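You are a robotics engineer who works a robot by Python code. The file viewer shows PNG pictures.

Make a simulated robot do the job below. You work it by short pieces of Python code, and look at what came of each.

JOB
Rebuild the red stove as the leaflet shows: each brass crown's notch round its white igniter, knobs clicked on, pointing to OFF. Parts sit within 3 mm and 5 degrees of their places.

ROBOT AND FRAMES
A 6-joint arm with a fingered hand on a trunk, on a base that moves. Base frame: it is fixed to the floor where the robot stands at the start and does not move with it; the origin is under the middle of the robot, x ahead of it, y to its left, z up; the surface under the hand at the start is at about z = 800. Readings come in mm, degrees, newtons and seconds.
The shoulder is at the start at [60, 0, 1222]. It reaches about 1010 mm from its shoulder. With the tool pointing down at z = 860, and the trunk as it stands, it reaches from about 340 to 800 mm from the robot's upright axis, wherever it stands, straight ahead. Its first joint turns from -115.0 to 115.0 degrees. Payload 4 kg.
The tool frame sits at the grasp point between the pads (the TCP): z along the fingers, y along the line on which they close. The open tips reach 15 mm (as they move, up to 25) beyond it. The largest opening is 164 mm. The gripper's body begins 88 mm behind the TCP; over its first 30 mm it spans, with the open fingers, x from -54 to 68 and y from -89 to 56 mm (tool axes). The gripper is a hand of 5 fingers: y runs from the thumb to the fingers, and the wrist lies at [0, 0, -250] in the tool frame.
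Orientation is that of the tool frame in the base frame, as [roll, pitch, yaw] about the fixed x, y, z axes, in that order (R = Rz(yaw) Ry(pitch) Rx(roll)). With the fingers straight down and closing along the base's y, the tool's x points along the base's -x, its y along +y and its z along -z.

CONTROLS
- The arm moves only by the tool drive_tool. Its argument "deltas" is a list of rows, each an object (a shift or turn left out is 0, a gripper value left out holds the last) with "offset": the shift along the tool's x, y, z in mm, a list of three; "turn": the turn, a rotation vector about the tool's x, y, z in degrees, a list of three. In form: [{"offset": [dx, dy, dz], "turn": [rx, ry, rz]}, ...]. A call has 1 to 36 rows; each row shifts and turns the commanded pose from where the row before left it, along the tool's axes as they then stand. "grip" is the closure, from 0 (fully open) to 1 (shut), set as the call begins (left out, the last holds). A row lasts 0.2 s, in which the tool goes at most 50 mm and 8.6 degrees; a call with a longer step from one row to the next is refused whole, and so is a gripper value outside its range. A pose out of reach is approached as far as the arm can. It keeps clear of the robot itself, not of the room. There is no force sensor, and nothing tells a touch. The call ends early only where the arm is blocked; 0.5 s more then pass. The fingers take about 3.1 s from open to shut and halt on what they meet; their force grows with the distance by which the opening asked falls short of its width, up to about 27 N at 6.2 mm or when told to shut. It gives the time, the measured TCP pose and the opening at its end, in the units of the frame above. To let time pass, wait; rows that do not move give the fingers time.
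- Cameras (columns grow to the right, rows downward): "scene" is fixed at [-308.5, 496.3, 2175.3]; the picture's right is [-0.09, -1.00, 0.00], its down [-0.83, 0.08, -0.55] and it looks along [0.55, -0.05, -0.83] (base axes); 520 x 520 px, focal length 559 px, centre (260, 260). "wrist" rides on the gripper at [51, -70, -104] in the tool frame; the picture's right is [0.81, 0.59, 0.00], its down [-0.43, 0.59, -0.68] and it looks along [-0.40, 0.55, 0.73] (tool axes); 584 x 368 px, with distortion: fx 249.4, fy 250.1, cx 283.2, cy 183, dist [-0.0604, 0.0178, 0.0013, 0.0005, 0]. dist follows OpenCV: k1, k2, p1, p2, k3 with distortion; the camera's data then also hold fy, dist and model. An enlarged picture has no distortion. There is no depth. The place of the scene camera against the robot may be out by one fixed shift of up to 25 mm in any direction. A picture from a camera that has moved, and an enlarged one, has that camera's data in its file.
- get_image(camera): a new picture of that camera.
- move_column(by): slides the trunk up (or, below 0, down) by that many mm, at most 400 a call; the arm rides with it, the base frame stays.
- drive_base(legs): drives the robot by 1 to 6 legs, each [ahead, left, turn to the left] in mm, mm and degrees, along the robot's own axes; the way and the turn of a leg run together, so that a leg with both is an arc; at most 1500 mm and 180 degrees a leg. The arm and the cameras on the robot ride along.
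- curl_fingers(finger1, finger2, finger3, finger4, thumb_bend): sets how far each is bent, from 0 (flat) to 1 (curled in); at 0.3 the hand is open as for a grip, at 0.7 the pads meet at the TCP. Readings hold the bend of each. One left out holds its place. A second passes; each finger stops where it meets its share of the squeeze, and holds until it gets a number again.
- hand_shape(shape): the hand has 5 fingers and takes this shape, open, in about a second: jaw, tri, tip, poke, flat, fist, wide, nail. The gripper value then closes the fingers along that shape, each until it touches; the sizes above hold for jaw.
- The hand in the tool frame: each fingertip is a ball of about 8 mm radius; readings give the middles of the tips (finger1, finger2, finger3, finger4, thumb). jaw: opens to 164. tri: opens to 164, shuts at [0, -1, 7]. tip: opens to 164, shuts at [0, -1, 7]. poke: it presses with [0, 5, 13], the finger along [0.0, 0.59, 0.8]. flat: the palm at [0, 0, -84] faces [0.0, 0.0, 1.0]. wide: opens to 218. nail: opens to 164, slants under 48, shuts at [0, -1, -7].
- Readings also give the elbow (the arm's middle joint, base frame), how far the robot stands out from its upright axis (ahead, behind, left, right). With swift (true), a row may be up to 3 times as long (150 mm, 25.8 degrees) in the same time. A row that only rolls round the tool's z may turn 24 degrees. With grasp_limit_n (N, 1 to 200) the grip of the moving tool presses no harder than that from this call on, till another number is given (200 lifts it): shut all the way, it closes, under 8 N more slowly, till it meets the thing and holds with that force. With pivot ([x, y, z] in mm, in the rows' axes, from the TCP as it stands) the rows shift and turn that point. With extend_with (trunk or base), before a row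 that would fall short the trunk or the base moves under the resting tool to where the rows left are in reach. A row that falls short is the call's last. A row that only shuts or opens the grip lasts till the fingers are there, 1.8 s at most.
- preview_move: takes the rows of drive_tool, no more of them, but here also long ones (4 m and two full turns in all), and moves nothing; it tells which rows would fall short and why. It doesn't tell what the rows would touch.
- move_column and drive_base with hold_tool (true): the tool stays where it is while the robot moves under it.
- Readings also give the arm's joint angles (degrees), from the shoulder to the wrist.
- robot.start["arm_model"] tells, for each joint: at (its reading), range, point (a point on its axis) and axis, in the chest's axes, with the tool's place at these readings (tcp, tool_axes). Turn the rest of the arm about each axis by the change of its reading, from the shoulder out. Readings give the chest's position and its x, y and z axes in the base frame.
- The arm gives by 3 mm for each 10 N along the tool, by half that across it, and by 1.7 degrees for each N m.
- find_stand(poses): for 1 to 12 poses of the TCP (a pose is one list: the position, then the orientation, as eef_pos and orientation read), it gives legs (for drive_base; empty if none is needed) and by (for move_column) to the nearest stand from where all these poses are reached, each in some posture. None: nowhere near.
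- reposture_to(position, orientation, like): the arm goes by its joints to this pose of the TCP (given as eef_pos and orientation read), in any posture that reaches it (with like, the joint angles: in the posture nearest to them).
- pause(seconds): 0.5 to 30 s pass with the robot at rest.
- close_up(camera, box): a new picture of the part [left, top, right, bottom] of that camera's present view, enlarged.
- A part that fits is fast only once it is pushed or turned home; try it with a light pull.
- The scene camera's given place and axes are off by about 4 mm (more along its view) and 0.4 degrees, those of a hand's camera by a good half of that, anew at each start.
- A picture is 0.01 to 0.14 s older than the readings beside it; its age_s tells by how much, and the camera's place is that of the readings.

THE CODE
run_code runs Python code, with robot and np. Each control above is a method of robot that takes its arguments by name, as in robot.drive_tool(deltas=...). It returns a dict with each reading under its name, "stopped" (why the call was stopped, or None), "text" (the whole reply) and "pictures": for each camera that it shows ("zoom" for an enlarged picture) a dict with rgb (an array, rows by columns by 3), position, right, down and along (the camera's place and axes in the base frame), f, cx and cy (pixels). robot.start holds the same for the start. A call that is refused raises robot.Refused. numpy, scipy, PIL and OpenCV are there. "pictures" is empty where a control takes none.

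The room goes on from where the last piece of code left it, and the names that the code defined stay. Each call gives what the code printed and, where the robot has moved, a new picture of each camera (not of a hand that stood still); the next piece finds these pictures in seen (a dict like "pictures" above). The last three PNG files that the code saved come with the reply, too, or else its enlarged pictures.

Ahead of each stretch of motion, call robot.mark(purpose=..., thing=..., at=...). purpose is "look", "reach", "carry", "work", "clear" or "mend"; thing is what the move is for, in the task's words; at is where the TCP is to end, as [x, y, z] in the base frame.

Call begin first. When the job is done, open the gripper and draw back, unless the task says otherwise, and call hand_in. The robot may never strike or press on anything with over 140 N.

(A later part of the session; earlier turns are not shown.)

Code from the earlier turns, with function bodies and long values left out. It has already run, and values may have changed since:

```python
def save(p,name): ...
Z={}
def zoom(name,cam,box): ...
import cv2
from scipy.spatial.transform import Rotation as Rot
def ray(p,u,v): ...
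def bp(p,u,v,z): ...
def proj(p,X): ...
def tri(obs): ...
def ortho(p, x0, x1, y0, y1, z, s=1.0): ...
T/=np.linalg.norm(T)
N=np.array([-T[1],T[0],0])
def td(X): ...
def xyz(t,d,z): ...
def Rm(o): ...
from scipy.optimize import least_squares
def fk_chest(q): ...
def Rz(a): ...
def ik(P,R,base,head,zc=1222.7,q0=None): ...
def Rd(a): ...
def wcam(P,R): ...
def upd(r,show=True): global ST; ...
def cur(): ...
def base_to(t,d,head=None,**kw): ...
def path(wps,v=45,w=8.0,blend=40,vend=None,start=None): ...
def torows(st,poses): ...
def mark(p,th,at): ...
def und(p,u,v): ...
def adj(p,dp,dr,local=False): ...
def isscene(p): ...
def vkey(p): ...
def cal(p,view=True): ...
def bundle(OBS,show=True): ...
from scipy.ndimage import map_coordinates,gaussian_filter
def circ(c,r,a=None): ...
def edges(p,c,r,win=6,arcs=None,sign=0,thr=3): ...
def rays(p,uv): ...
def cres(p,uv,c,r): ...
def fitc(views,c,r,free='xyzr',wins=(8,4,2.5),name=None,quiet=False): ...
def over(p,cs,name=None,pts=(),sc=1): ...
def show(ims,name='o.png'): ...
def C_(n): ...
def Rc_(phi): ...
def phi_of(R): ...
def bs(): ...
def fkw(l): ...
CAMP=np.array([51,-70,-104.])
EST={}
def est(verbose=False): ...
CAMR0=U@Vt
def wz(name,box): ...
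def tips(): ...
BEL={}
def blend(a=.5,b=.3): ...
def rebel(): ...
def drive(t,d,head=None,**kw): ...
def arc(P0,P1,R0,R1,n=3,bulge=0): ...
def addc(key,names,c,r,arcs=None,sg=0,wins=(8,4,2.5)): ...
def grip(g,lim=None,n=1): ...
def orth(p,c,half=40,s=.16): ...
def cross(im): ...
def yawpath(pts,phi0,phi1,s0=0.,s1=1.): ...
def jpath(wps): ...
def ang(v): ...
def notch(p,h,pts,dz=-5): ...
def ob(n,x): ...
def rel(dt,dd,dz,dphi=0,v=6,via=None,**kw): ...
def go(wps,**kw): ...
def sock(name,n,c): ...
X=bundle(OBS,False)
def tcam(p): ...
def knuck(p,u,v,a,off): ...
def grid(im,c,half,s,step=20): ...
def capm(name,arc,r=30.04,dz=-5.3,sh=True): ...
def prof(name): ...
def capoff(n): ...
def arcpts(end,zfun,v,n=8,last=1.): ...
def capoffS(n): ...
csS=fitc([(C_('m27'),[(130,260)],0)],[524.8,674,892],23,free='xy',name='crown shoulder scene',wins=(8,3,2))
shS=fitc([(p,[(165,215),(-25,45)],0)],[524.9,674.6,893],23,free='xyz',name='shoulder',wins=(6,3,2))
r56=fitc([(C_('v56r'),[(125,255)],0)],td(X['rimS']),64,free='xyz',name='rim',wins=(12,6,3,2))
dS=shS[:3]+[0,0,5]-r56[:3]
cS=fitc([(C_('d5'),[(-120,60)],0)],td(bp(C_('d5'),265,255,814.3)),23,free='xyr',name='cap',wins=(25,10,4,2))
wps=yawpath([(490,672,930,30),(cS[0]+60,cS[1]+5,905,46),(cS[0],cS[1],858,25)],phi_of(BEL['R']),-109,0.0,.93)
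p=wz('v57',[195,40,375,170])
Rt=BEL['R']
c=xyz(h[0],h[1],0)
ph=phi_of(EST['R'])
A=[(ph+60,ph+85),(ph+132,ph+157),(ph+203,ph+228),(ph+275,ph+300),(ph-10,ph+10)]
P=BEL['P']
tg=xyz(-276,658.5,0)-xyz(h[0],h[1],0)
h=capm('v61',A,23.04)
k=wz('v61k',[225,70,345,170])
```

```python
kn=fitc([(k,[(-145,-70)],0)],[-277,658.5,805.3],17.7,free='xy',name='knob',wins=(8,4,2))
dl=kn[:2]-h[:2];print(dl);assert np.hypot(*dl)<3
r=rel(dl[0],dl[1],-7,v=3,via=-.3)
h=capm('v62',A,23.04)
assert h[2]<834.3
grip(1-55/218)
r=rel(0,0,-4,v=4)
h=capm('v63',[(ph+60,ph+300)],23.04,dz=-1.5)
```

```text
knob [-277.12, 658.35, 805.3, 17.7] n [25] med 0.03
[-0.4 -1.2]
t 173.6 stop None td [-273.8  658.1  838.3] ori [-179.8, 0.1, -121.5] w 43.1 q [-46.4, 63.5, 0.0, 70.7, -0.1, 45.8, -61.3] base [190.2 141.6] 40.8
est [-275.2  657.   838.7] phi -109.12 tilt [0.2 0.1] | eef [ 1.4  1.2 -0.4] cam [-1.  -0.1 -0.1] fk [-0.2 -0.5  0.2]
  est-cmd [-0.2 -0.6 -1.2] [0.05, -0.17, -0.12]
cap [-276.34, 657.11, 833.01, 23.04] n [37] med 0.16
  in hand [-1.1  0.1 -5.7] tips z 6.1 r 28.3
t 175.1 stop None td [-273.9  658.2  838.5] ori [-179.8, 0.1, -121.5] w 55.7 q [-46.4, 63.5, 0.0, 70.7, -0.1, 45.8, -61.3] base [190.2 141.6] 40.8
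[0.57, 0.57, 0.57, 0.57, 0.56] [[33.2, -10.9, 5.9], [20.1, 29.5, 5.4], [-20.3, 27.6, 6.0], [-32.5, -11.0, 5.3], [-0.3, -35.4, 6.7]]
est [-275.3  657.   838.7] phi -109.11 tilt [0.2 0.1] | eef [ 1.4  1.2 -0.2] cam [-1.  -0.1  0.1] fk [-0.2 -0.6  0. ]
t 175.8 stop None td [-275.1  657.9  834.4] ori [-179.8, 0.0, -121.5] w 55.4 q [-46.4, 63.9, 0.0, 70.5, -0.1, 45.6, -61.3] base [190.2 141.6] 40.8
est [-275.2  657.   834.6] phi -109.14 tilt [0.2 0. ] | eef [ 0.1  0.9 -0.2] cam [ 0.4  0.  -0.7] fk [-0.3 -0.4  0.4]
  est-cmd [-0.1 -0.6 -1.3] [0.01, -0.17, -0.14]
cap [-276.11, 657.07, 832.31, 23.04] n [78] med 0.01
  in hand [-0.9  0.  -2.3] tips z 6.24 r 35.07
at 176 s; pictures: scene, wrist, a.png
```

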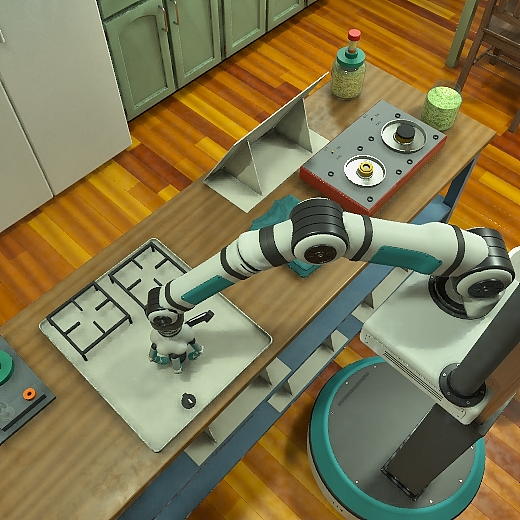

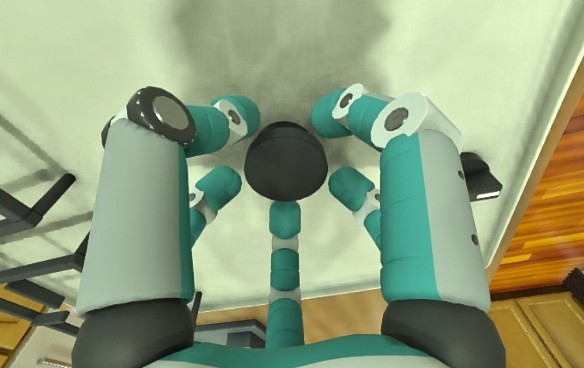

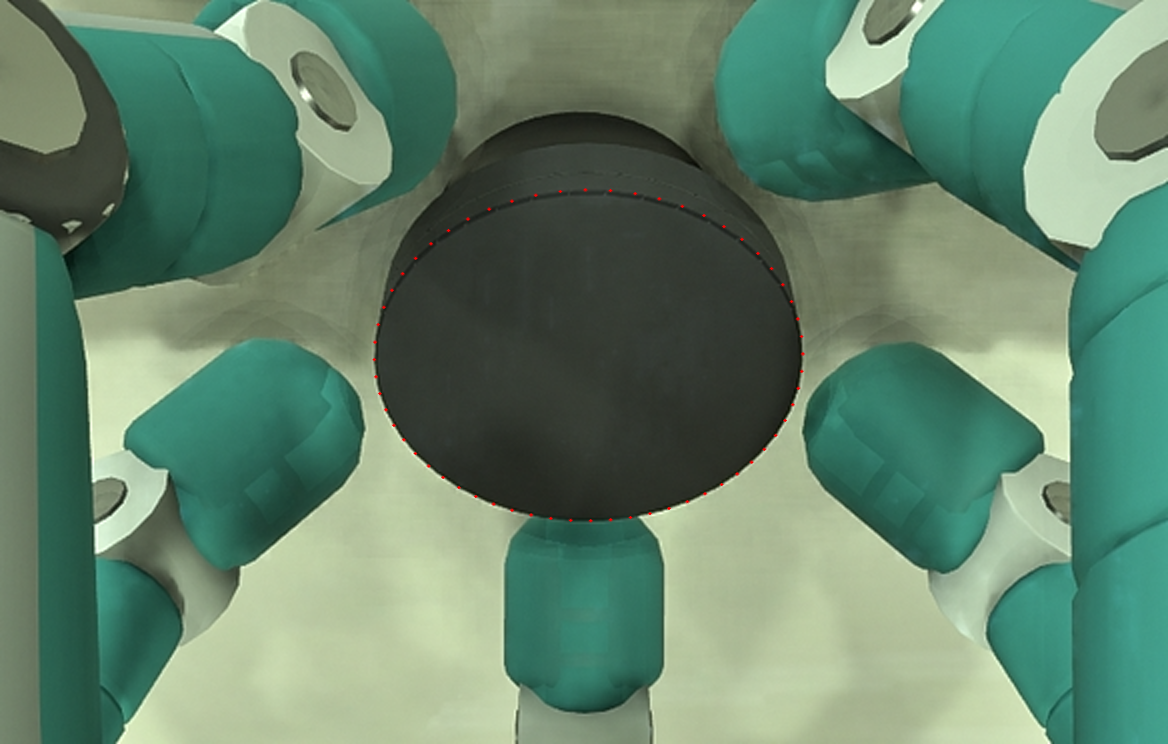

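```python
grip(1-26/218,12)
h=capm('v64',A,23.04,dz=-2.3)
mark('carry','small burner cap',xyz(525.3,675,904))
r=rel(0,0,24,v=8)
h=capm('v65',A,23.04,dz=-2.3)
```

```text
t 176.9 stop None td [-275.   657.9  834.1] ori [-179.8, 0.0, -121.5] w 45.4 q [-46.4, 63.9, 0.0, 70.6, -0.1, 45.5, -61.3] base [190.2 141.6] 40.8
[0.61, 0.61, 0.61, 0.61, 0.59] [[27.5, -9.6, 6.1], [16.5, 21.8, 4.9], [-16.5, 21.4, 6.0], [-25.9, -9.1, 5.6], [0.3, -27.7, 4.8]]
est [-274.9  656.9  834.1] phi -109.14 tilt [0.2 0. ] | eef [-0.  1.  0.] cam [ 0.3  0.  -0.5] fk [-0.1 -0.5  0.2]
cap [-274.71, 656.69, 833.07, 23.04] n [36] med 0.03
  in hand [ 0.2 -0.2 -1. ] tips z 5.48 r 27.73
t 178.0 stop None td [-274.5  658.6  857.6] ori [-179.8, 0.0, -121.5] w 45.1 q [-46.4, 61.1, 0.0, 72.0, -0.1, 46.9, -61.4] base [190.2 141.6] 40.8
est [-274.4  656.7  858.1] phi -109.09 tilt [0.2 0. ] | eef [-0.1  1.9 -0.5] cam [ 0.9 -0.9  0. ] fk [-0.4 -0.5  0.2]
  est-cmd [ 0.7 -0.9 -1.8] [0.03, -0.18, -0.09]
cap [-274.36, 656.59, 857.12, 23.04] n [35] med 0.02
  in hand [ 0.  -0.1 -1. ] tips z 5.48 r 27.94
at 178 s; pictures: scene, wrist, a.png
```

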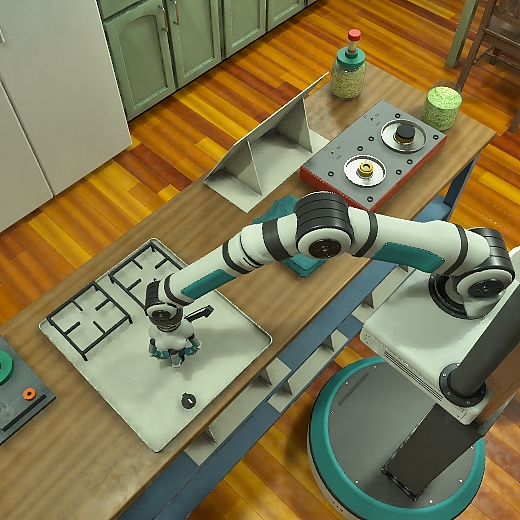

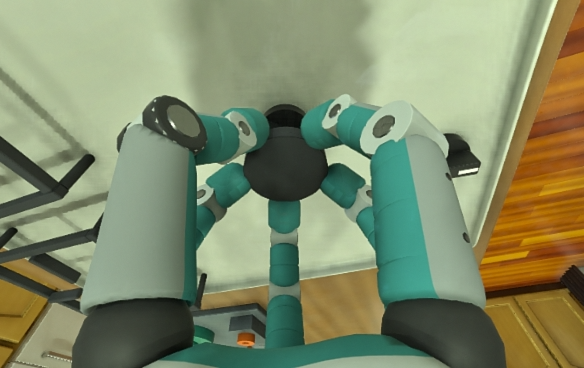

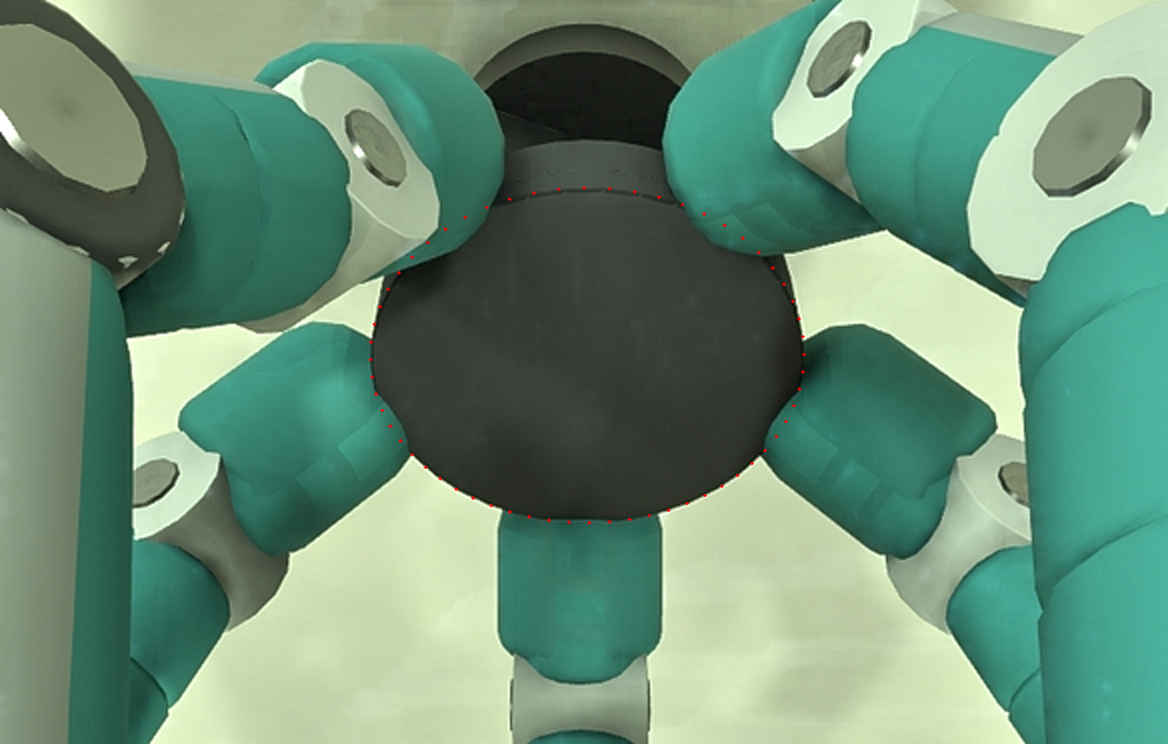

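```python
blend(.7)
wps=yawpath([(-170,660,915,25),(500,674,921,34),(525.3,674.5,912,12)],phi_of(BEL['R']),-170,0,.97)
r=go(wps,blend=70)
ph=phi_of(EST['R']);A=[(ph+60,ph+85),(ph+132,ph+157),(ph+203,ph+228),(ph+275,ph+300),(ph-10,ph+10)]
def capoffS(n):
    p=wz(n,[195,90,375,235]);q=wz(n+'r',[150,0,420,170]);zoom('m'+n,'scene',[340,145,390,195])
    h=fitc([(p,A,0)],td(EST['P'])+[0,0,-1.2],23.04,free='xyz',name='cap',wins=(8,4,2))
    rr_=fitc([(q,[(125,255)],0)],td(X['rimS']),64,free='xyz',name='rim',wins=(12,6,3,2))
    hs=fitc([(C_('m'+n),[(-110,50),(90,140)],0)],h[:3],23,free='xy',name='cap scene',wins=(8,3,2))
    cr=rr_[:3]+dS;print('crown',cr,'wrist',cr-h[:3],'scene',csS[:2]-hs[:2])
    show([over(p,[h,np.r_[cr[:2],cr[2]-5,23],np.r_[cr[:2],cr[2]-23,23]],sc=2),over(C_('m'+n),[hs],sc=1.5)],'a.png');return cr-h[:3],csS[:2]-hs[:2]
o=capoffS('v66')
```

```text
t 184.9 stop None td [526.2 677.4 912.7] ori [-179.9, -0.1, 178.0] w 45.2 q [34.1, 46.3, 0.0, 91.6, 0.0, 42.2, -81.5] base [190.2 141.6] 40.8
est [525.5 676.3 910.7] phi -169.53 tilt [-0.1 -0.1] | eef [0.7 1.1 2. ] cam [-1.3 -1.   0.2] fk [ 0.3 -0.  -1.1]
  est-cmd [ 0.2  1.8 -1.3] [-0.14, 0.08, 0.47]
cap [525.26, 677.29, 908.98, 23.04] n [34] med 0.13
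rim [524.38, 675.11, 880.86, 64.0] n [35] med 0.04
cap scene [526.98, 677.33, 908.98, 23.0] n [52] med 0.14
crown [525.5 674.6 895.4] wrist [  0.2  -2.7 -13.5] scene [-1.7 -3.1]
at 185 s; pictures: scene, wrist, a.png
```

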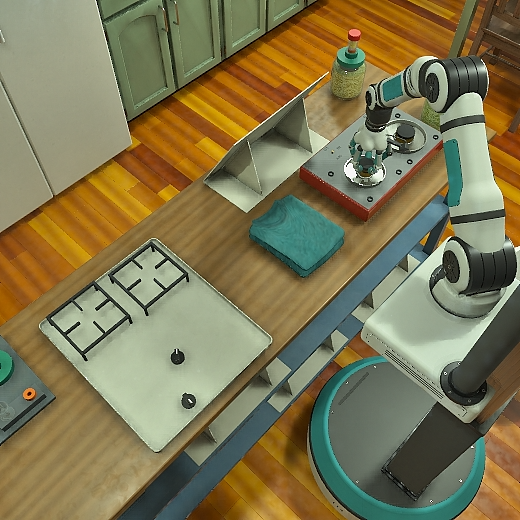

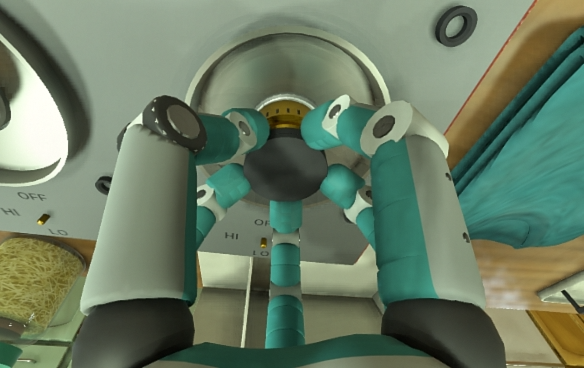

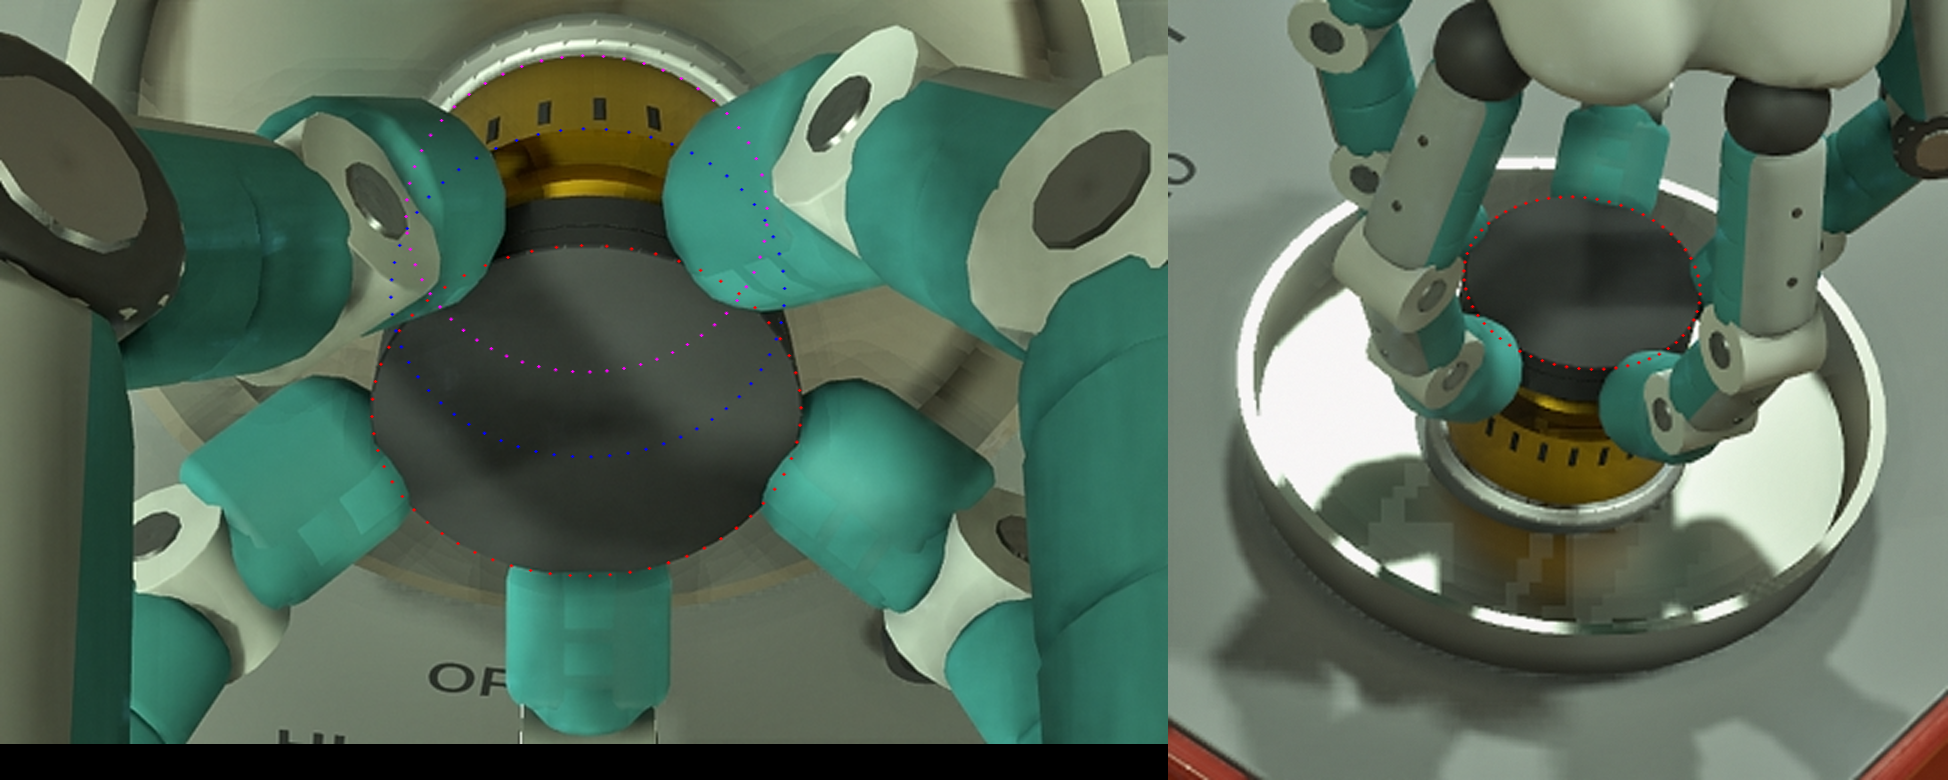

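```python
r=rel(-.1,-2.7,-2.3,v=3)
o,o2=capoffS('v67')
assert np.hypot(*o[:2])<1.5
r=rel(o[0],o[1],o[2]+3.6,v=3,via=-.8)
o,o2=capoffS('v68')
```

```text
t 185.6 stop None td [525.2 675.7 911. ] ori [-179.9, -0.1, 178.0] w 45.2 q [34.2, 46.2, 0.0, 92.1, 0.0, 41.8, -81.6] base [190.2 141.6] 40.8
est [525.1 674.7 909.4] phi -169.57 tilt [-0.1 -0.1] | eef [0.1 1.  1.6] cam [-0.4  0.4  1. ] fk [ 0.1 -0.7 -1.3]
  est-cmd [-0.1  2.9 -0.3] [-0.14, 0.12, 0.43]
cap [524.84, 675.62, 907.62, 23.04] n [35] med 0.11
rim [522.78, 676.4, 875.19, 64.0] n [26] med 0.09
cap scene [525.98, 675.34, 907.62, 23.0] n [49] med 0.25
crown [523.9 675.9 889.8] wrist [ -1.    0.3 -17.9] scene [-0.7 -1.1]
t 186.8 stop None td [525.4 675.4 901.2] ori [-180.0, 0.0, 177.9] w 45.7 q [34.1, 47.4, 0.0, 91.8, 0.0, 40.8, -81.5] base [190.2 141.6] 40.8
est [524.1 674.4 900.4] phi -169.59 tilt [-0. -0.] | eef [1.2 1.  0.8] cam [ 0.2 -0.1 -0.5] fk [-0.7 -0.4 -0.1]
  est-cmd [-0.1  2.3  5. ] [-0.01, 0.05, 0.41]
cap [523.91, 675.1, 899.85, 23.04] n [35] med 0.07
rim [524.54, 675.52, 881.64, 64.0] n [36] med 0.05
cap scene [524.79, 674.1, 899.85, 23.0] n [61] med 0.21
crown [525.7 675.  896.2] wrist [ 1.7 -0.1 -3.6] scene [0.5 0.1]
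at 187 s; pictures: scene, wrist, a.png
```

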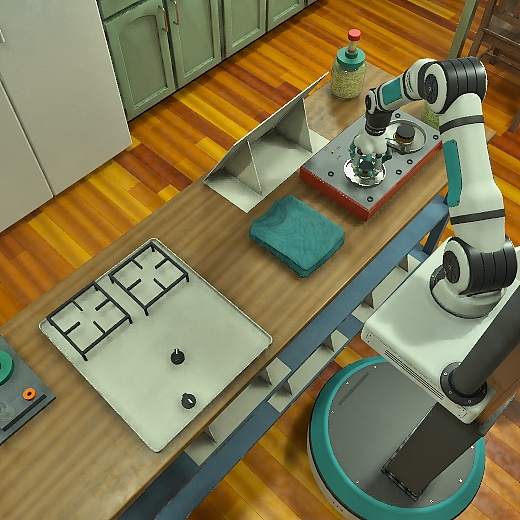

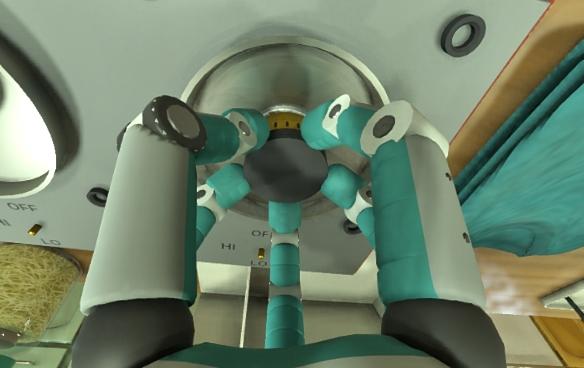

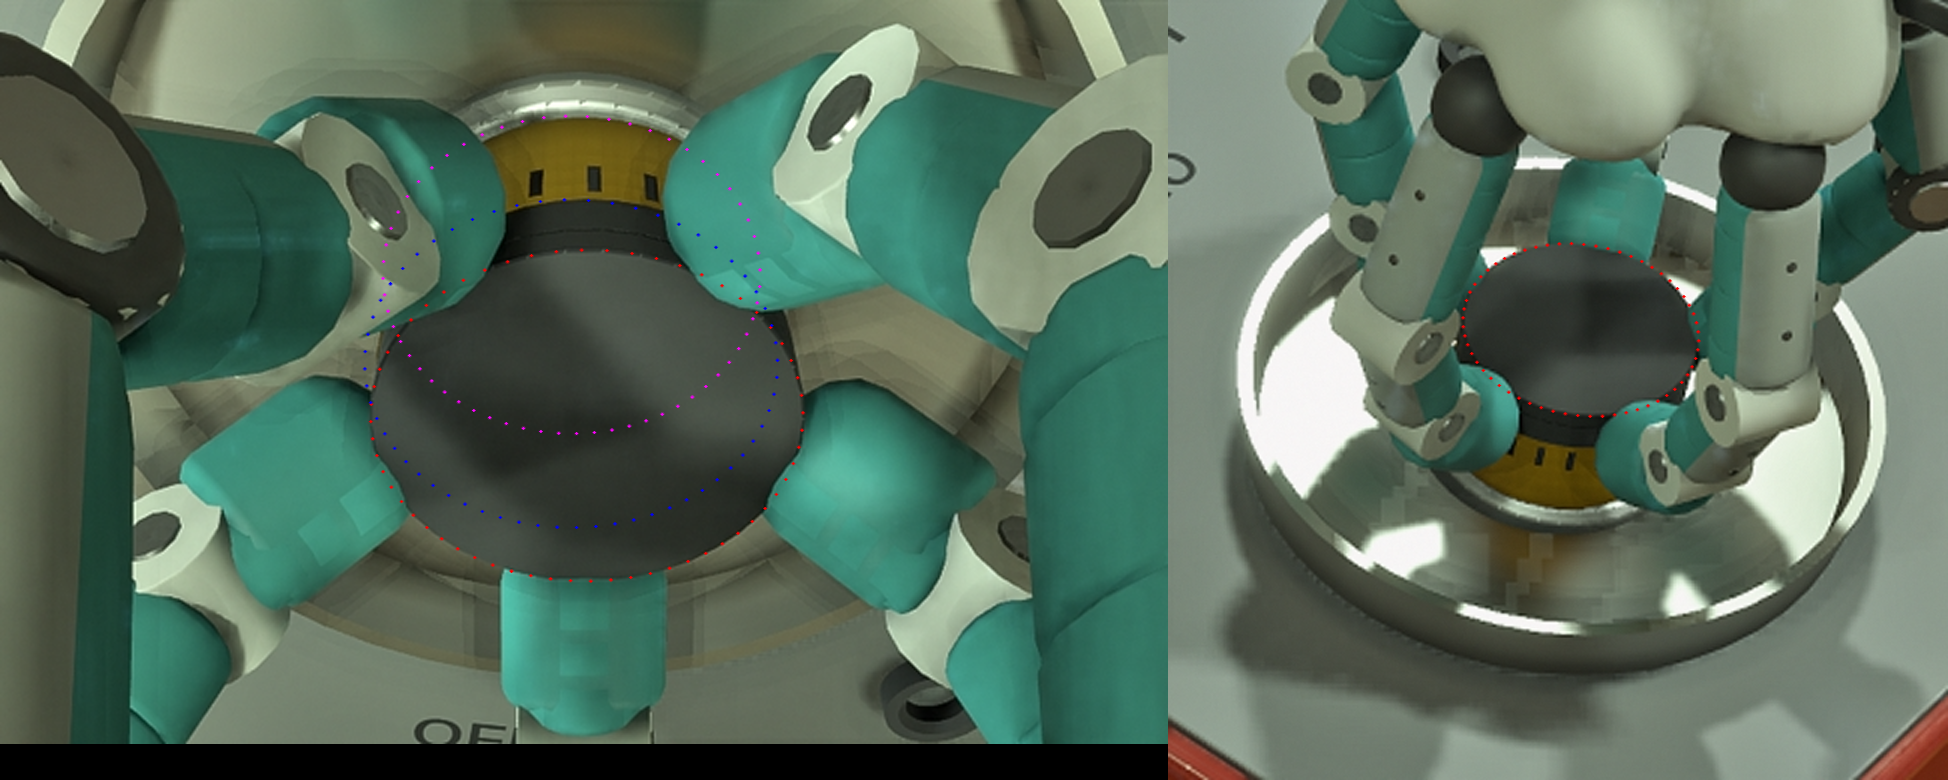

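```python
mark('clear','small burner cap',xyz(510,674,945))
r=rel(0,0,4.3,v=4,grip=1-66/218,hold=3);print(r['fingertips'])
assert np.hypot(*np.array(r['fingertips'])[:,:2].T).min()>35
blend(.7,.3)
P=BEL['P'];R=BEL['R']
r=go([(P+[0,0,28],R,18),(xyz(515,674,948),R,30)],blend=25);blend()
p=wz('v69',[195,20,375,150]);zoom('m69','scene',[345,150,385,190])
h=fitc([(p,None,0)],[525,675,900],23.04,free='xyz',name='cap',wins=(14,8,4,2))
show([over(p,[h],sc=2),over(C_('m69'),[],sc=1.5)],'a.png')
for ph in (-126,): print(ik(xyz(-183.5,888,843),Rc_(ph),xyz(60,140,0),40.8),ik(xyz(516,674,905),Rc_(ph),xyz(60,140,0),40.8))
```

```text
t 188.3 stop None td [525.6 675.4 900.8] ori [180.0, -0.1, 178.1] w 65.6 q [34.2, 47.3, 0.0, 91.9, 0.0, 40.9, -81.6] base [190.2 141.6] 40.8
est [524.3 674.3 899.9] phi -169.52 tilt [-0.1 -0.1] | eef [1.4 1.1 0.9] cam [-0.1 -1.1  1. ] fk [-0.6 -0.  -1. ]
  est-cmd [0.  2.3 0.1] [-0.08, 0.14, 0.48]
[[39.1, -13.2, 7.1], [23.7, 32.8, 6.1], [-23.5, 33.3, 5.8], [-39.2, -11.7, 6.0], [-0.1, -40.4, 6.7]]
t 189.5 stop None td [513.7 674.2 949.8] ori [-179.9, -0.1, 178.1] w 66.3 q [33.4, 41.2, 0.0, 94.3, 0.0, 44.6, -80.7] base [190.2 141.6] 40.8
est [513.3 673.7 948.8] phi -169.51 tilt [-0.  -0.1] | eef [0.5 0.5 1. ] cam [-0.7 -0.3  0.9] fk [ 0.1 -0.1 -1. ]
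  est-cmd [-1.7 -0.3  0.8] [-0.1, 0.0, 0.34]
cap [523.24, 675.34, 899.33, 23.04] n [76] med 0.07
(array([-20.4,  80.7,   0. ,  36.5,  -0.1,  62.9, -70.3]), np.float64(9.645371839901836e-14)) (array([  42.9,   57.5,    0. ,   71.6,   -0.1,   50.9, -133.6]), np.float64(2.264699715085992e-12))
at 190 s; pictures: scene, wrist, a.png
```

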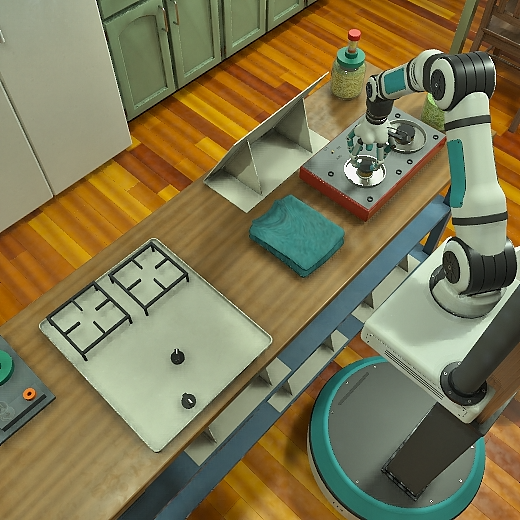

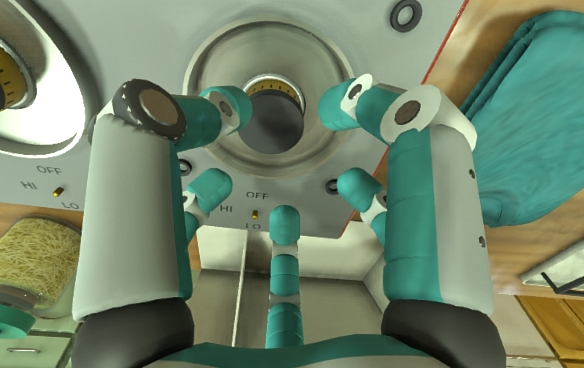

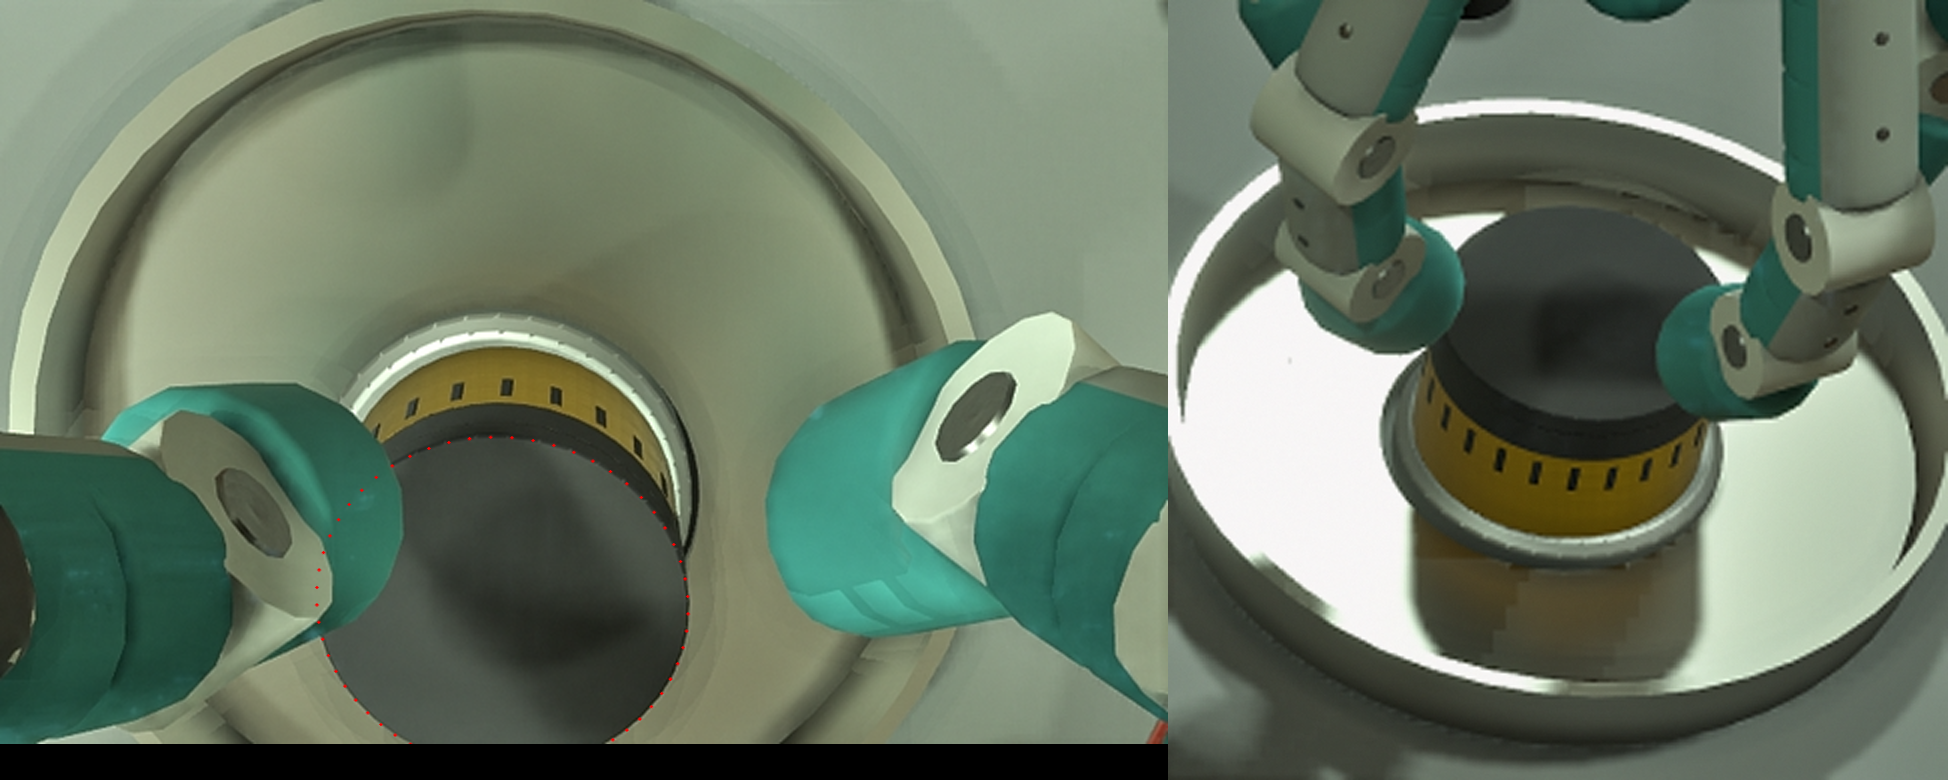

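```python
mark('reach','first grate',xyz(-183.5,888,843))
drive(50,141,40.8);blend(.5)
wps=yawpath([(100,730,945,46),(-160,875,925,46),(-183.5,888,895,25)],phi_of(BEL['R']),-126,0.0,.93)
r=go(wps,grip=1-197/218,blend=55);print(r['bend'],r['fingertips']);print(tips())
p=wz('v70',[100,0,480,240]);w=dict(EST['w']);M=EST['R']@CAMR0;w.update(position=EST['P']+EST['R']@CAMP,right=M[:,0],down=M[:,1],along=M[:,2]);Z['w70']=w
c=[-174,888,847];show([over(p,[],sc=2)],'a.png');show([grid(orth(p,c,110,.22),c,110,.22,10)],'b.png')
```

```text
t 191.2 stop None td [375.4 674.6 949.1] ori [-179.9, -0.1, 178.1] w 66.3 q [33.4, 41.2, 0.0, 94.2, 0.0, 44.6, -80.8] base [ 53.1 136.1] 40.7
est [375.2 674.2 949.2] phi -169.52 tilt [-0.  -0.1] | eef [ 0.2  0.4 -0.1] cam [-0.9 -0.9  0.1] fk [0.3 0.3 0. ]
  est-cmd [-2.8  6.4  0.9]
t 195.9 stop None td [-183.1  889.   896.5] ori [-180.0, -0.1, -138.5] w 197.8 q [-19.8, 71.9, 0.0, 44.5, 0.0, 63.6, -71.1] base [ 53.  136.1] 40.7
est [-184.4  888.8  896.5] phi -126.06 tilt [ 0.  -0.1] | eef [ 1.3  0.2 -0. ] cam [-2.  -1.5 -0.5] fk [0.3 0.7 0.3]
  est-cmd [-0.9  0.8  1.5] [-0.11, -0.03, -0.06]
[0.17, 0.17, 0.17, 0.17, 0.05] [[101.3, -33.4, -4.2], [62.8, 85.7, -3.8], [-62.9, 86.1, -3.9], [-100.7, -32.8, -3.5], [0.9, -105.2, -3.7]]
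[[-151.1  787.5  901. ]
 [-270.2  826.1  900.4]
 [-270.4  951.8  900.3]
 [-151.5  989.5  899.9]
 [ -79.2  887.8  900.3]]
at 196 s; pictures: scene, wrist, a.png, b.png
```

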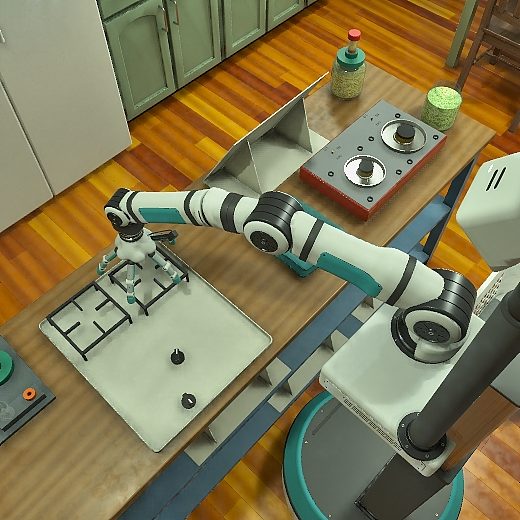

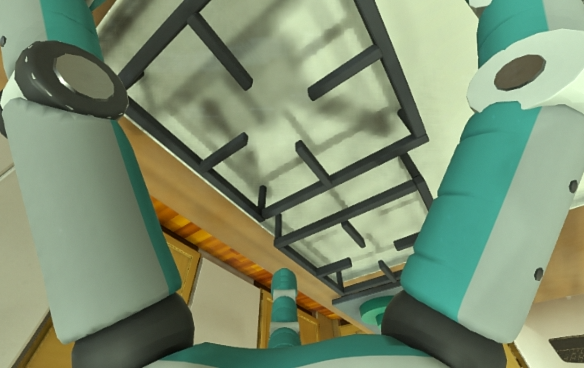

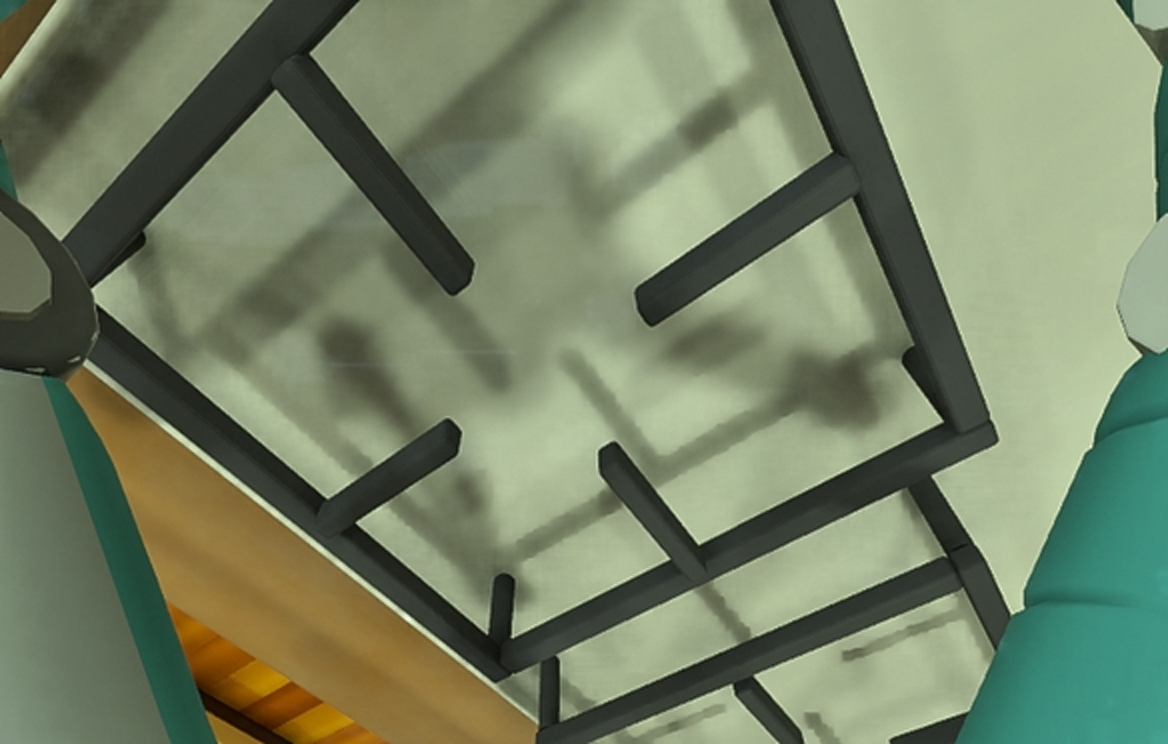

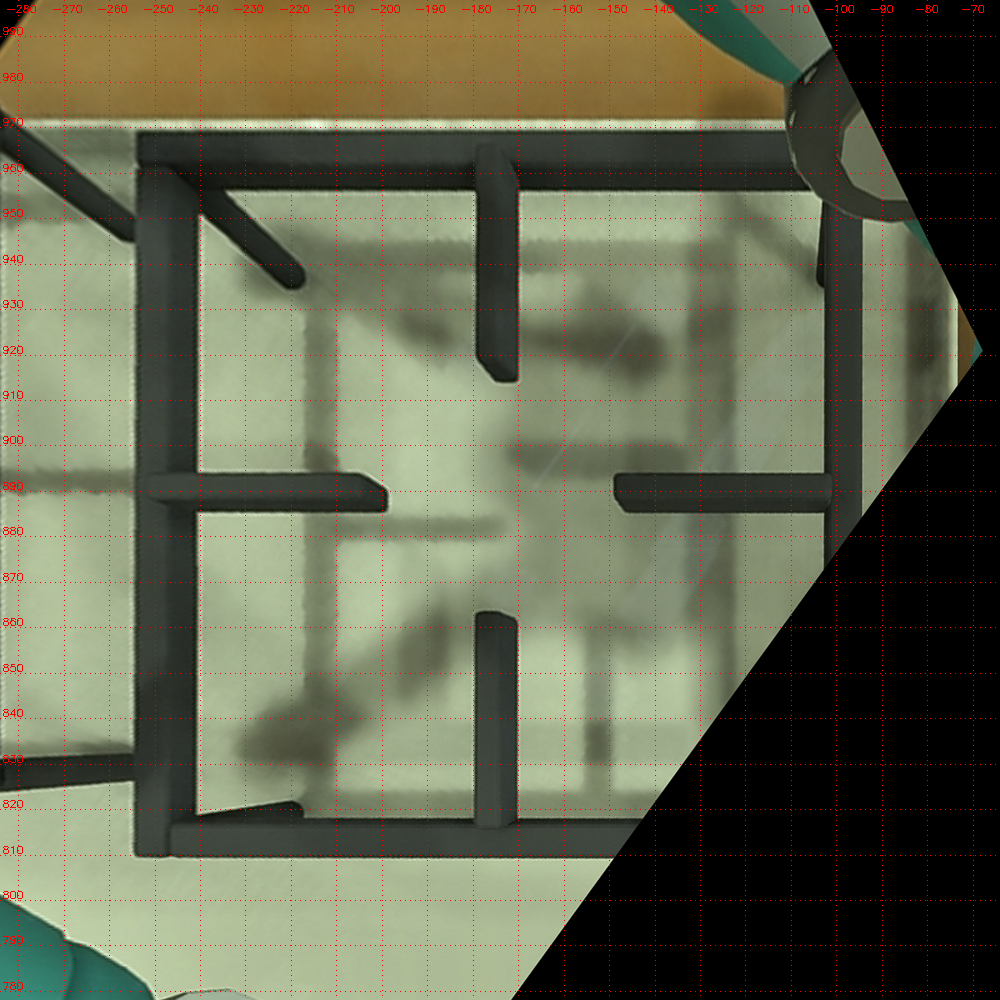

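```python
def ledges(p,A_,B_,win=6,n=24,sign=0,thr=3):
    s_=np.linspace(0,1,n);uv=proj(p,A_+np.outer(s_,B_-A_));tg=proj(p,A_+np.outer(s_+.002,B_-A_))-uv;tg/=np.linalg.norm(tg,axis=1)[:,None];nr=np.stack([tg[:,1],-tg[:,0]],1)
    if '_g' not in p: p['_g']=gaussian_filter(p['rgb'].astype(float),(.7,.7,0))
    im=p['_g'];s=np.arange(-win-1,win+1.01,.25);out=[]
    for k in range(n):
        pts=uv[k]+s[:,None]*nr[k]
        if pts.min()<1 or pts[:,0].max()>im.shape[1]-2 or pts[:,1].max()>im.shape[0]-2: continue
        pr=np.stack([map_coordinates(im[...,ch],[pts[:,1],pts[:,0]],order=1) for ch in range(3)],1)
        g=(pr[8:]-pr[:-8])/2;gm=np.linalg.norm(g,axis=1)/1.7;j=gm.argmax()
        if gm[j]<thr or j in(0,len(gm)-1): continue
        lo=pr[max(j-4,0)];hi=pr[min(j+12,len(pr)-1)];dk=lo if lo.sum()<hi.sum() else hi
        if dk.mean()>95 or dk.max()-dk.min()>22: continue   # one side must be the dark, neutral bar
        out.append(pts[j+4])
    return np.array(out).reshape(-1,2)
def gR(x): return Rot.from_rotvec(np.radians(x[4])*T+np.radians(x[5])*N).as_matrix()@Rz(x[3])
def gpt(x,a,b,c=0): return xyz(*x[:3])+gR(x)@xyz(a,b,c)
def glines(x,cam):
    """silhouette edges of frame bars and prongs (top at x[2])"""
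    L=[];H=74.7;hb=7
    for k in range(4):
        c_,s_=np.cos(k*np.pi/2),np.sin(k*np.pi/2);rot=lambda a,b:(a*c_-b*s_,a*s_+b*c_)
        for (a0,b0),(a1,b1),hw in [((-66,H),(-8,H),4),((8,H),(66,H),4),((0,34),(0,62),3)]:
            d=np.array([a1-a0,b1-b0]);d=d/np.hypot(*d);n_=np.array([d[1],-d[0]])
            for sg in(1,-1):
                o=sg*n_*(hw-.3);mid=gpt(x,*rot((a0+a1)/2+o[0],(b0+b1)/2+o[1]));nw=gR(x)@xyz(*rot(*(sg*n_)),0)
                zz=-hb+.3 if (cam-mid)@nw>0 else -.3
                L.append((rot(a0+o[0],b0+o[1])+(zz,),rot(a1+o[0],b1+o[1])+(zz,)))
    return L
def fitg(ps,x,free=(0,1,2,3),wins=(8,4,2.5)):
    x=np.array(x,float);free=list(free)
    for win in wins:
        E=[]
        for p in ps:
            for a,b in glines(x,p['position']):
                e=ledges(p,gpt(x,*a),gpt(x,*b),win,12)
                if len(e): d=rays(p,e);E.append((p,a,b,d/np.linalg.norm(d,axis=1)[:,None]))
        def f(y):
            xx=x.copy();xx[free]=y;o=[]
            for p,a,b,d in E:
                A_,B_=gpt(xx,*a),gpt(xx,*b);n_=np.cross(d,B_-A_);n_/=np.linalg.norm(n_,axis=1)[:,None];o.append(n_@(A_-p['position']))
            return np.concatenate(o)
        s=least_squares(f,x[free],loss='cauchy',f_scale=.3);x[free]=s.x
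    print('grate',x.round(2).tolist(),len(s.fun),np.median(abs(s.fun)).round(2));return x
def overg(p,x,sc=1.5,socks=None):
    im=over(p,[] if socks is None else [np.r_[s,9] for s in socks],sc=sc)
    for a,b in glines(x,p['position']):
        for uv in proj(p,np.linspace(gpt(x,*a),gpt(x,*b),7)): cv2.circle(im,tuple(int(round(((k+.5)*sc-.5)*16)) for k in uv),18,(255,255,0),-1,cv2.LINE_AA,4)
    for a in(-1,1):
        for b in(-1,1): cv2.drawMarker(im,tuple(int(round((k+.5)*sc-.5)) for k in proj(p,gpt(x,a*74.7,b*74.7,-39))[0]),(255,0,255),cv2.MARKER_CROSS,10)
    return im
g=fitg([p],[-174.2,889.3,848,0,0,0]);show([overg(p,g,2)],'a.png')
Rt=Rc_(-126+g[3]);blend(.8,.3)
c=gpt(g,-9.2,0);c[2]=0
r=go([(c+[0,0,870],Rt,14),(c+[0,0,g[2]-4.5],Rt,10)],blend=25)
p=wz('v71',[100,20,480,260]);g2=fitg([p],g);print(tips());show([overg(p,g2,2)],'b.png')
```

```text
grate [-173.44, 888.6, 850.13, 0.07, 0.0, 0.0] 192 0.37
t 197.5 stop None td [-184.1  889.6  845.1] ori [-180.0, -0.1, -138.5] w 197.8 q [-19.8, 78.1, 0.0, 40.5, 0.0, 61.5, -71.2] base [ 53.  136.1] 40.7
est [-184.5  889.1  844.4] phi -126.04 tilt [ 0.1 -0.2] | eef [0.3 0.5 0.7] cam [-1.2 -0.4 -0.6] fk [ 0.4 -0.1 -0. ]
  est-cmd [-1.8  0.5 -1.2] [-0.16, -0.06, -0.1]
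grate [-174.74, 888.79, 850.21, 0.54, 0.0, 0.0] 104 0.21
[[-151.1  787.8  849. ]
 [-270.2  826.4  848.3]
 [-270.5  952.1  848.1]
 [-151.6  989.8  847.7]
 [ -79.3  888.2  848.3]]
at 198 s; pictures: scene, wrist, a.png, b.png
```

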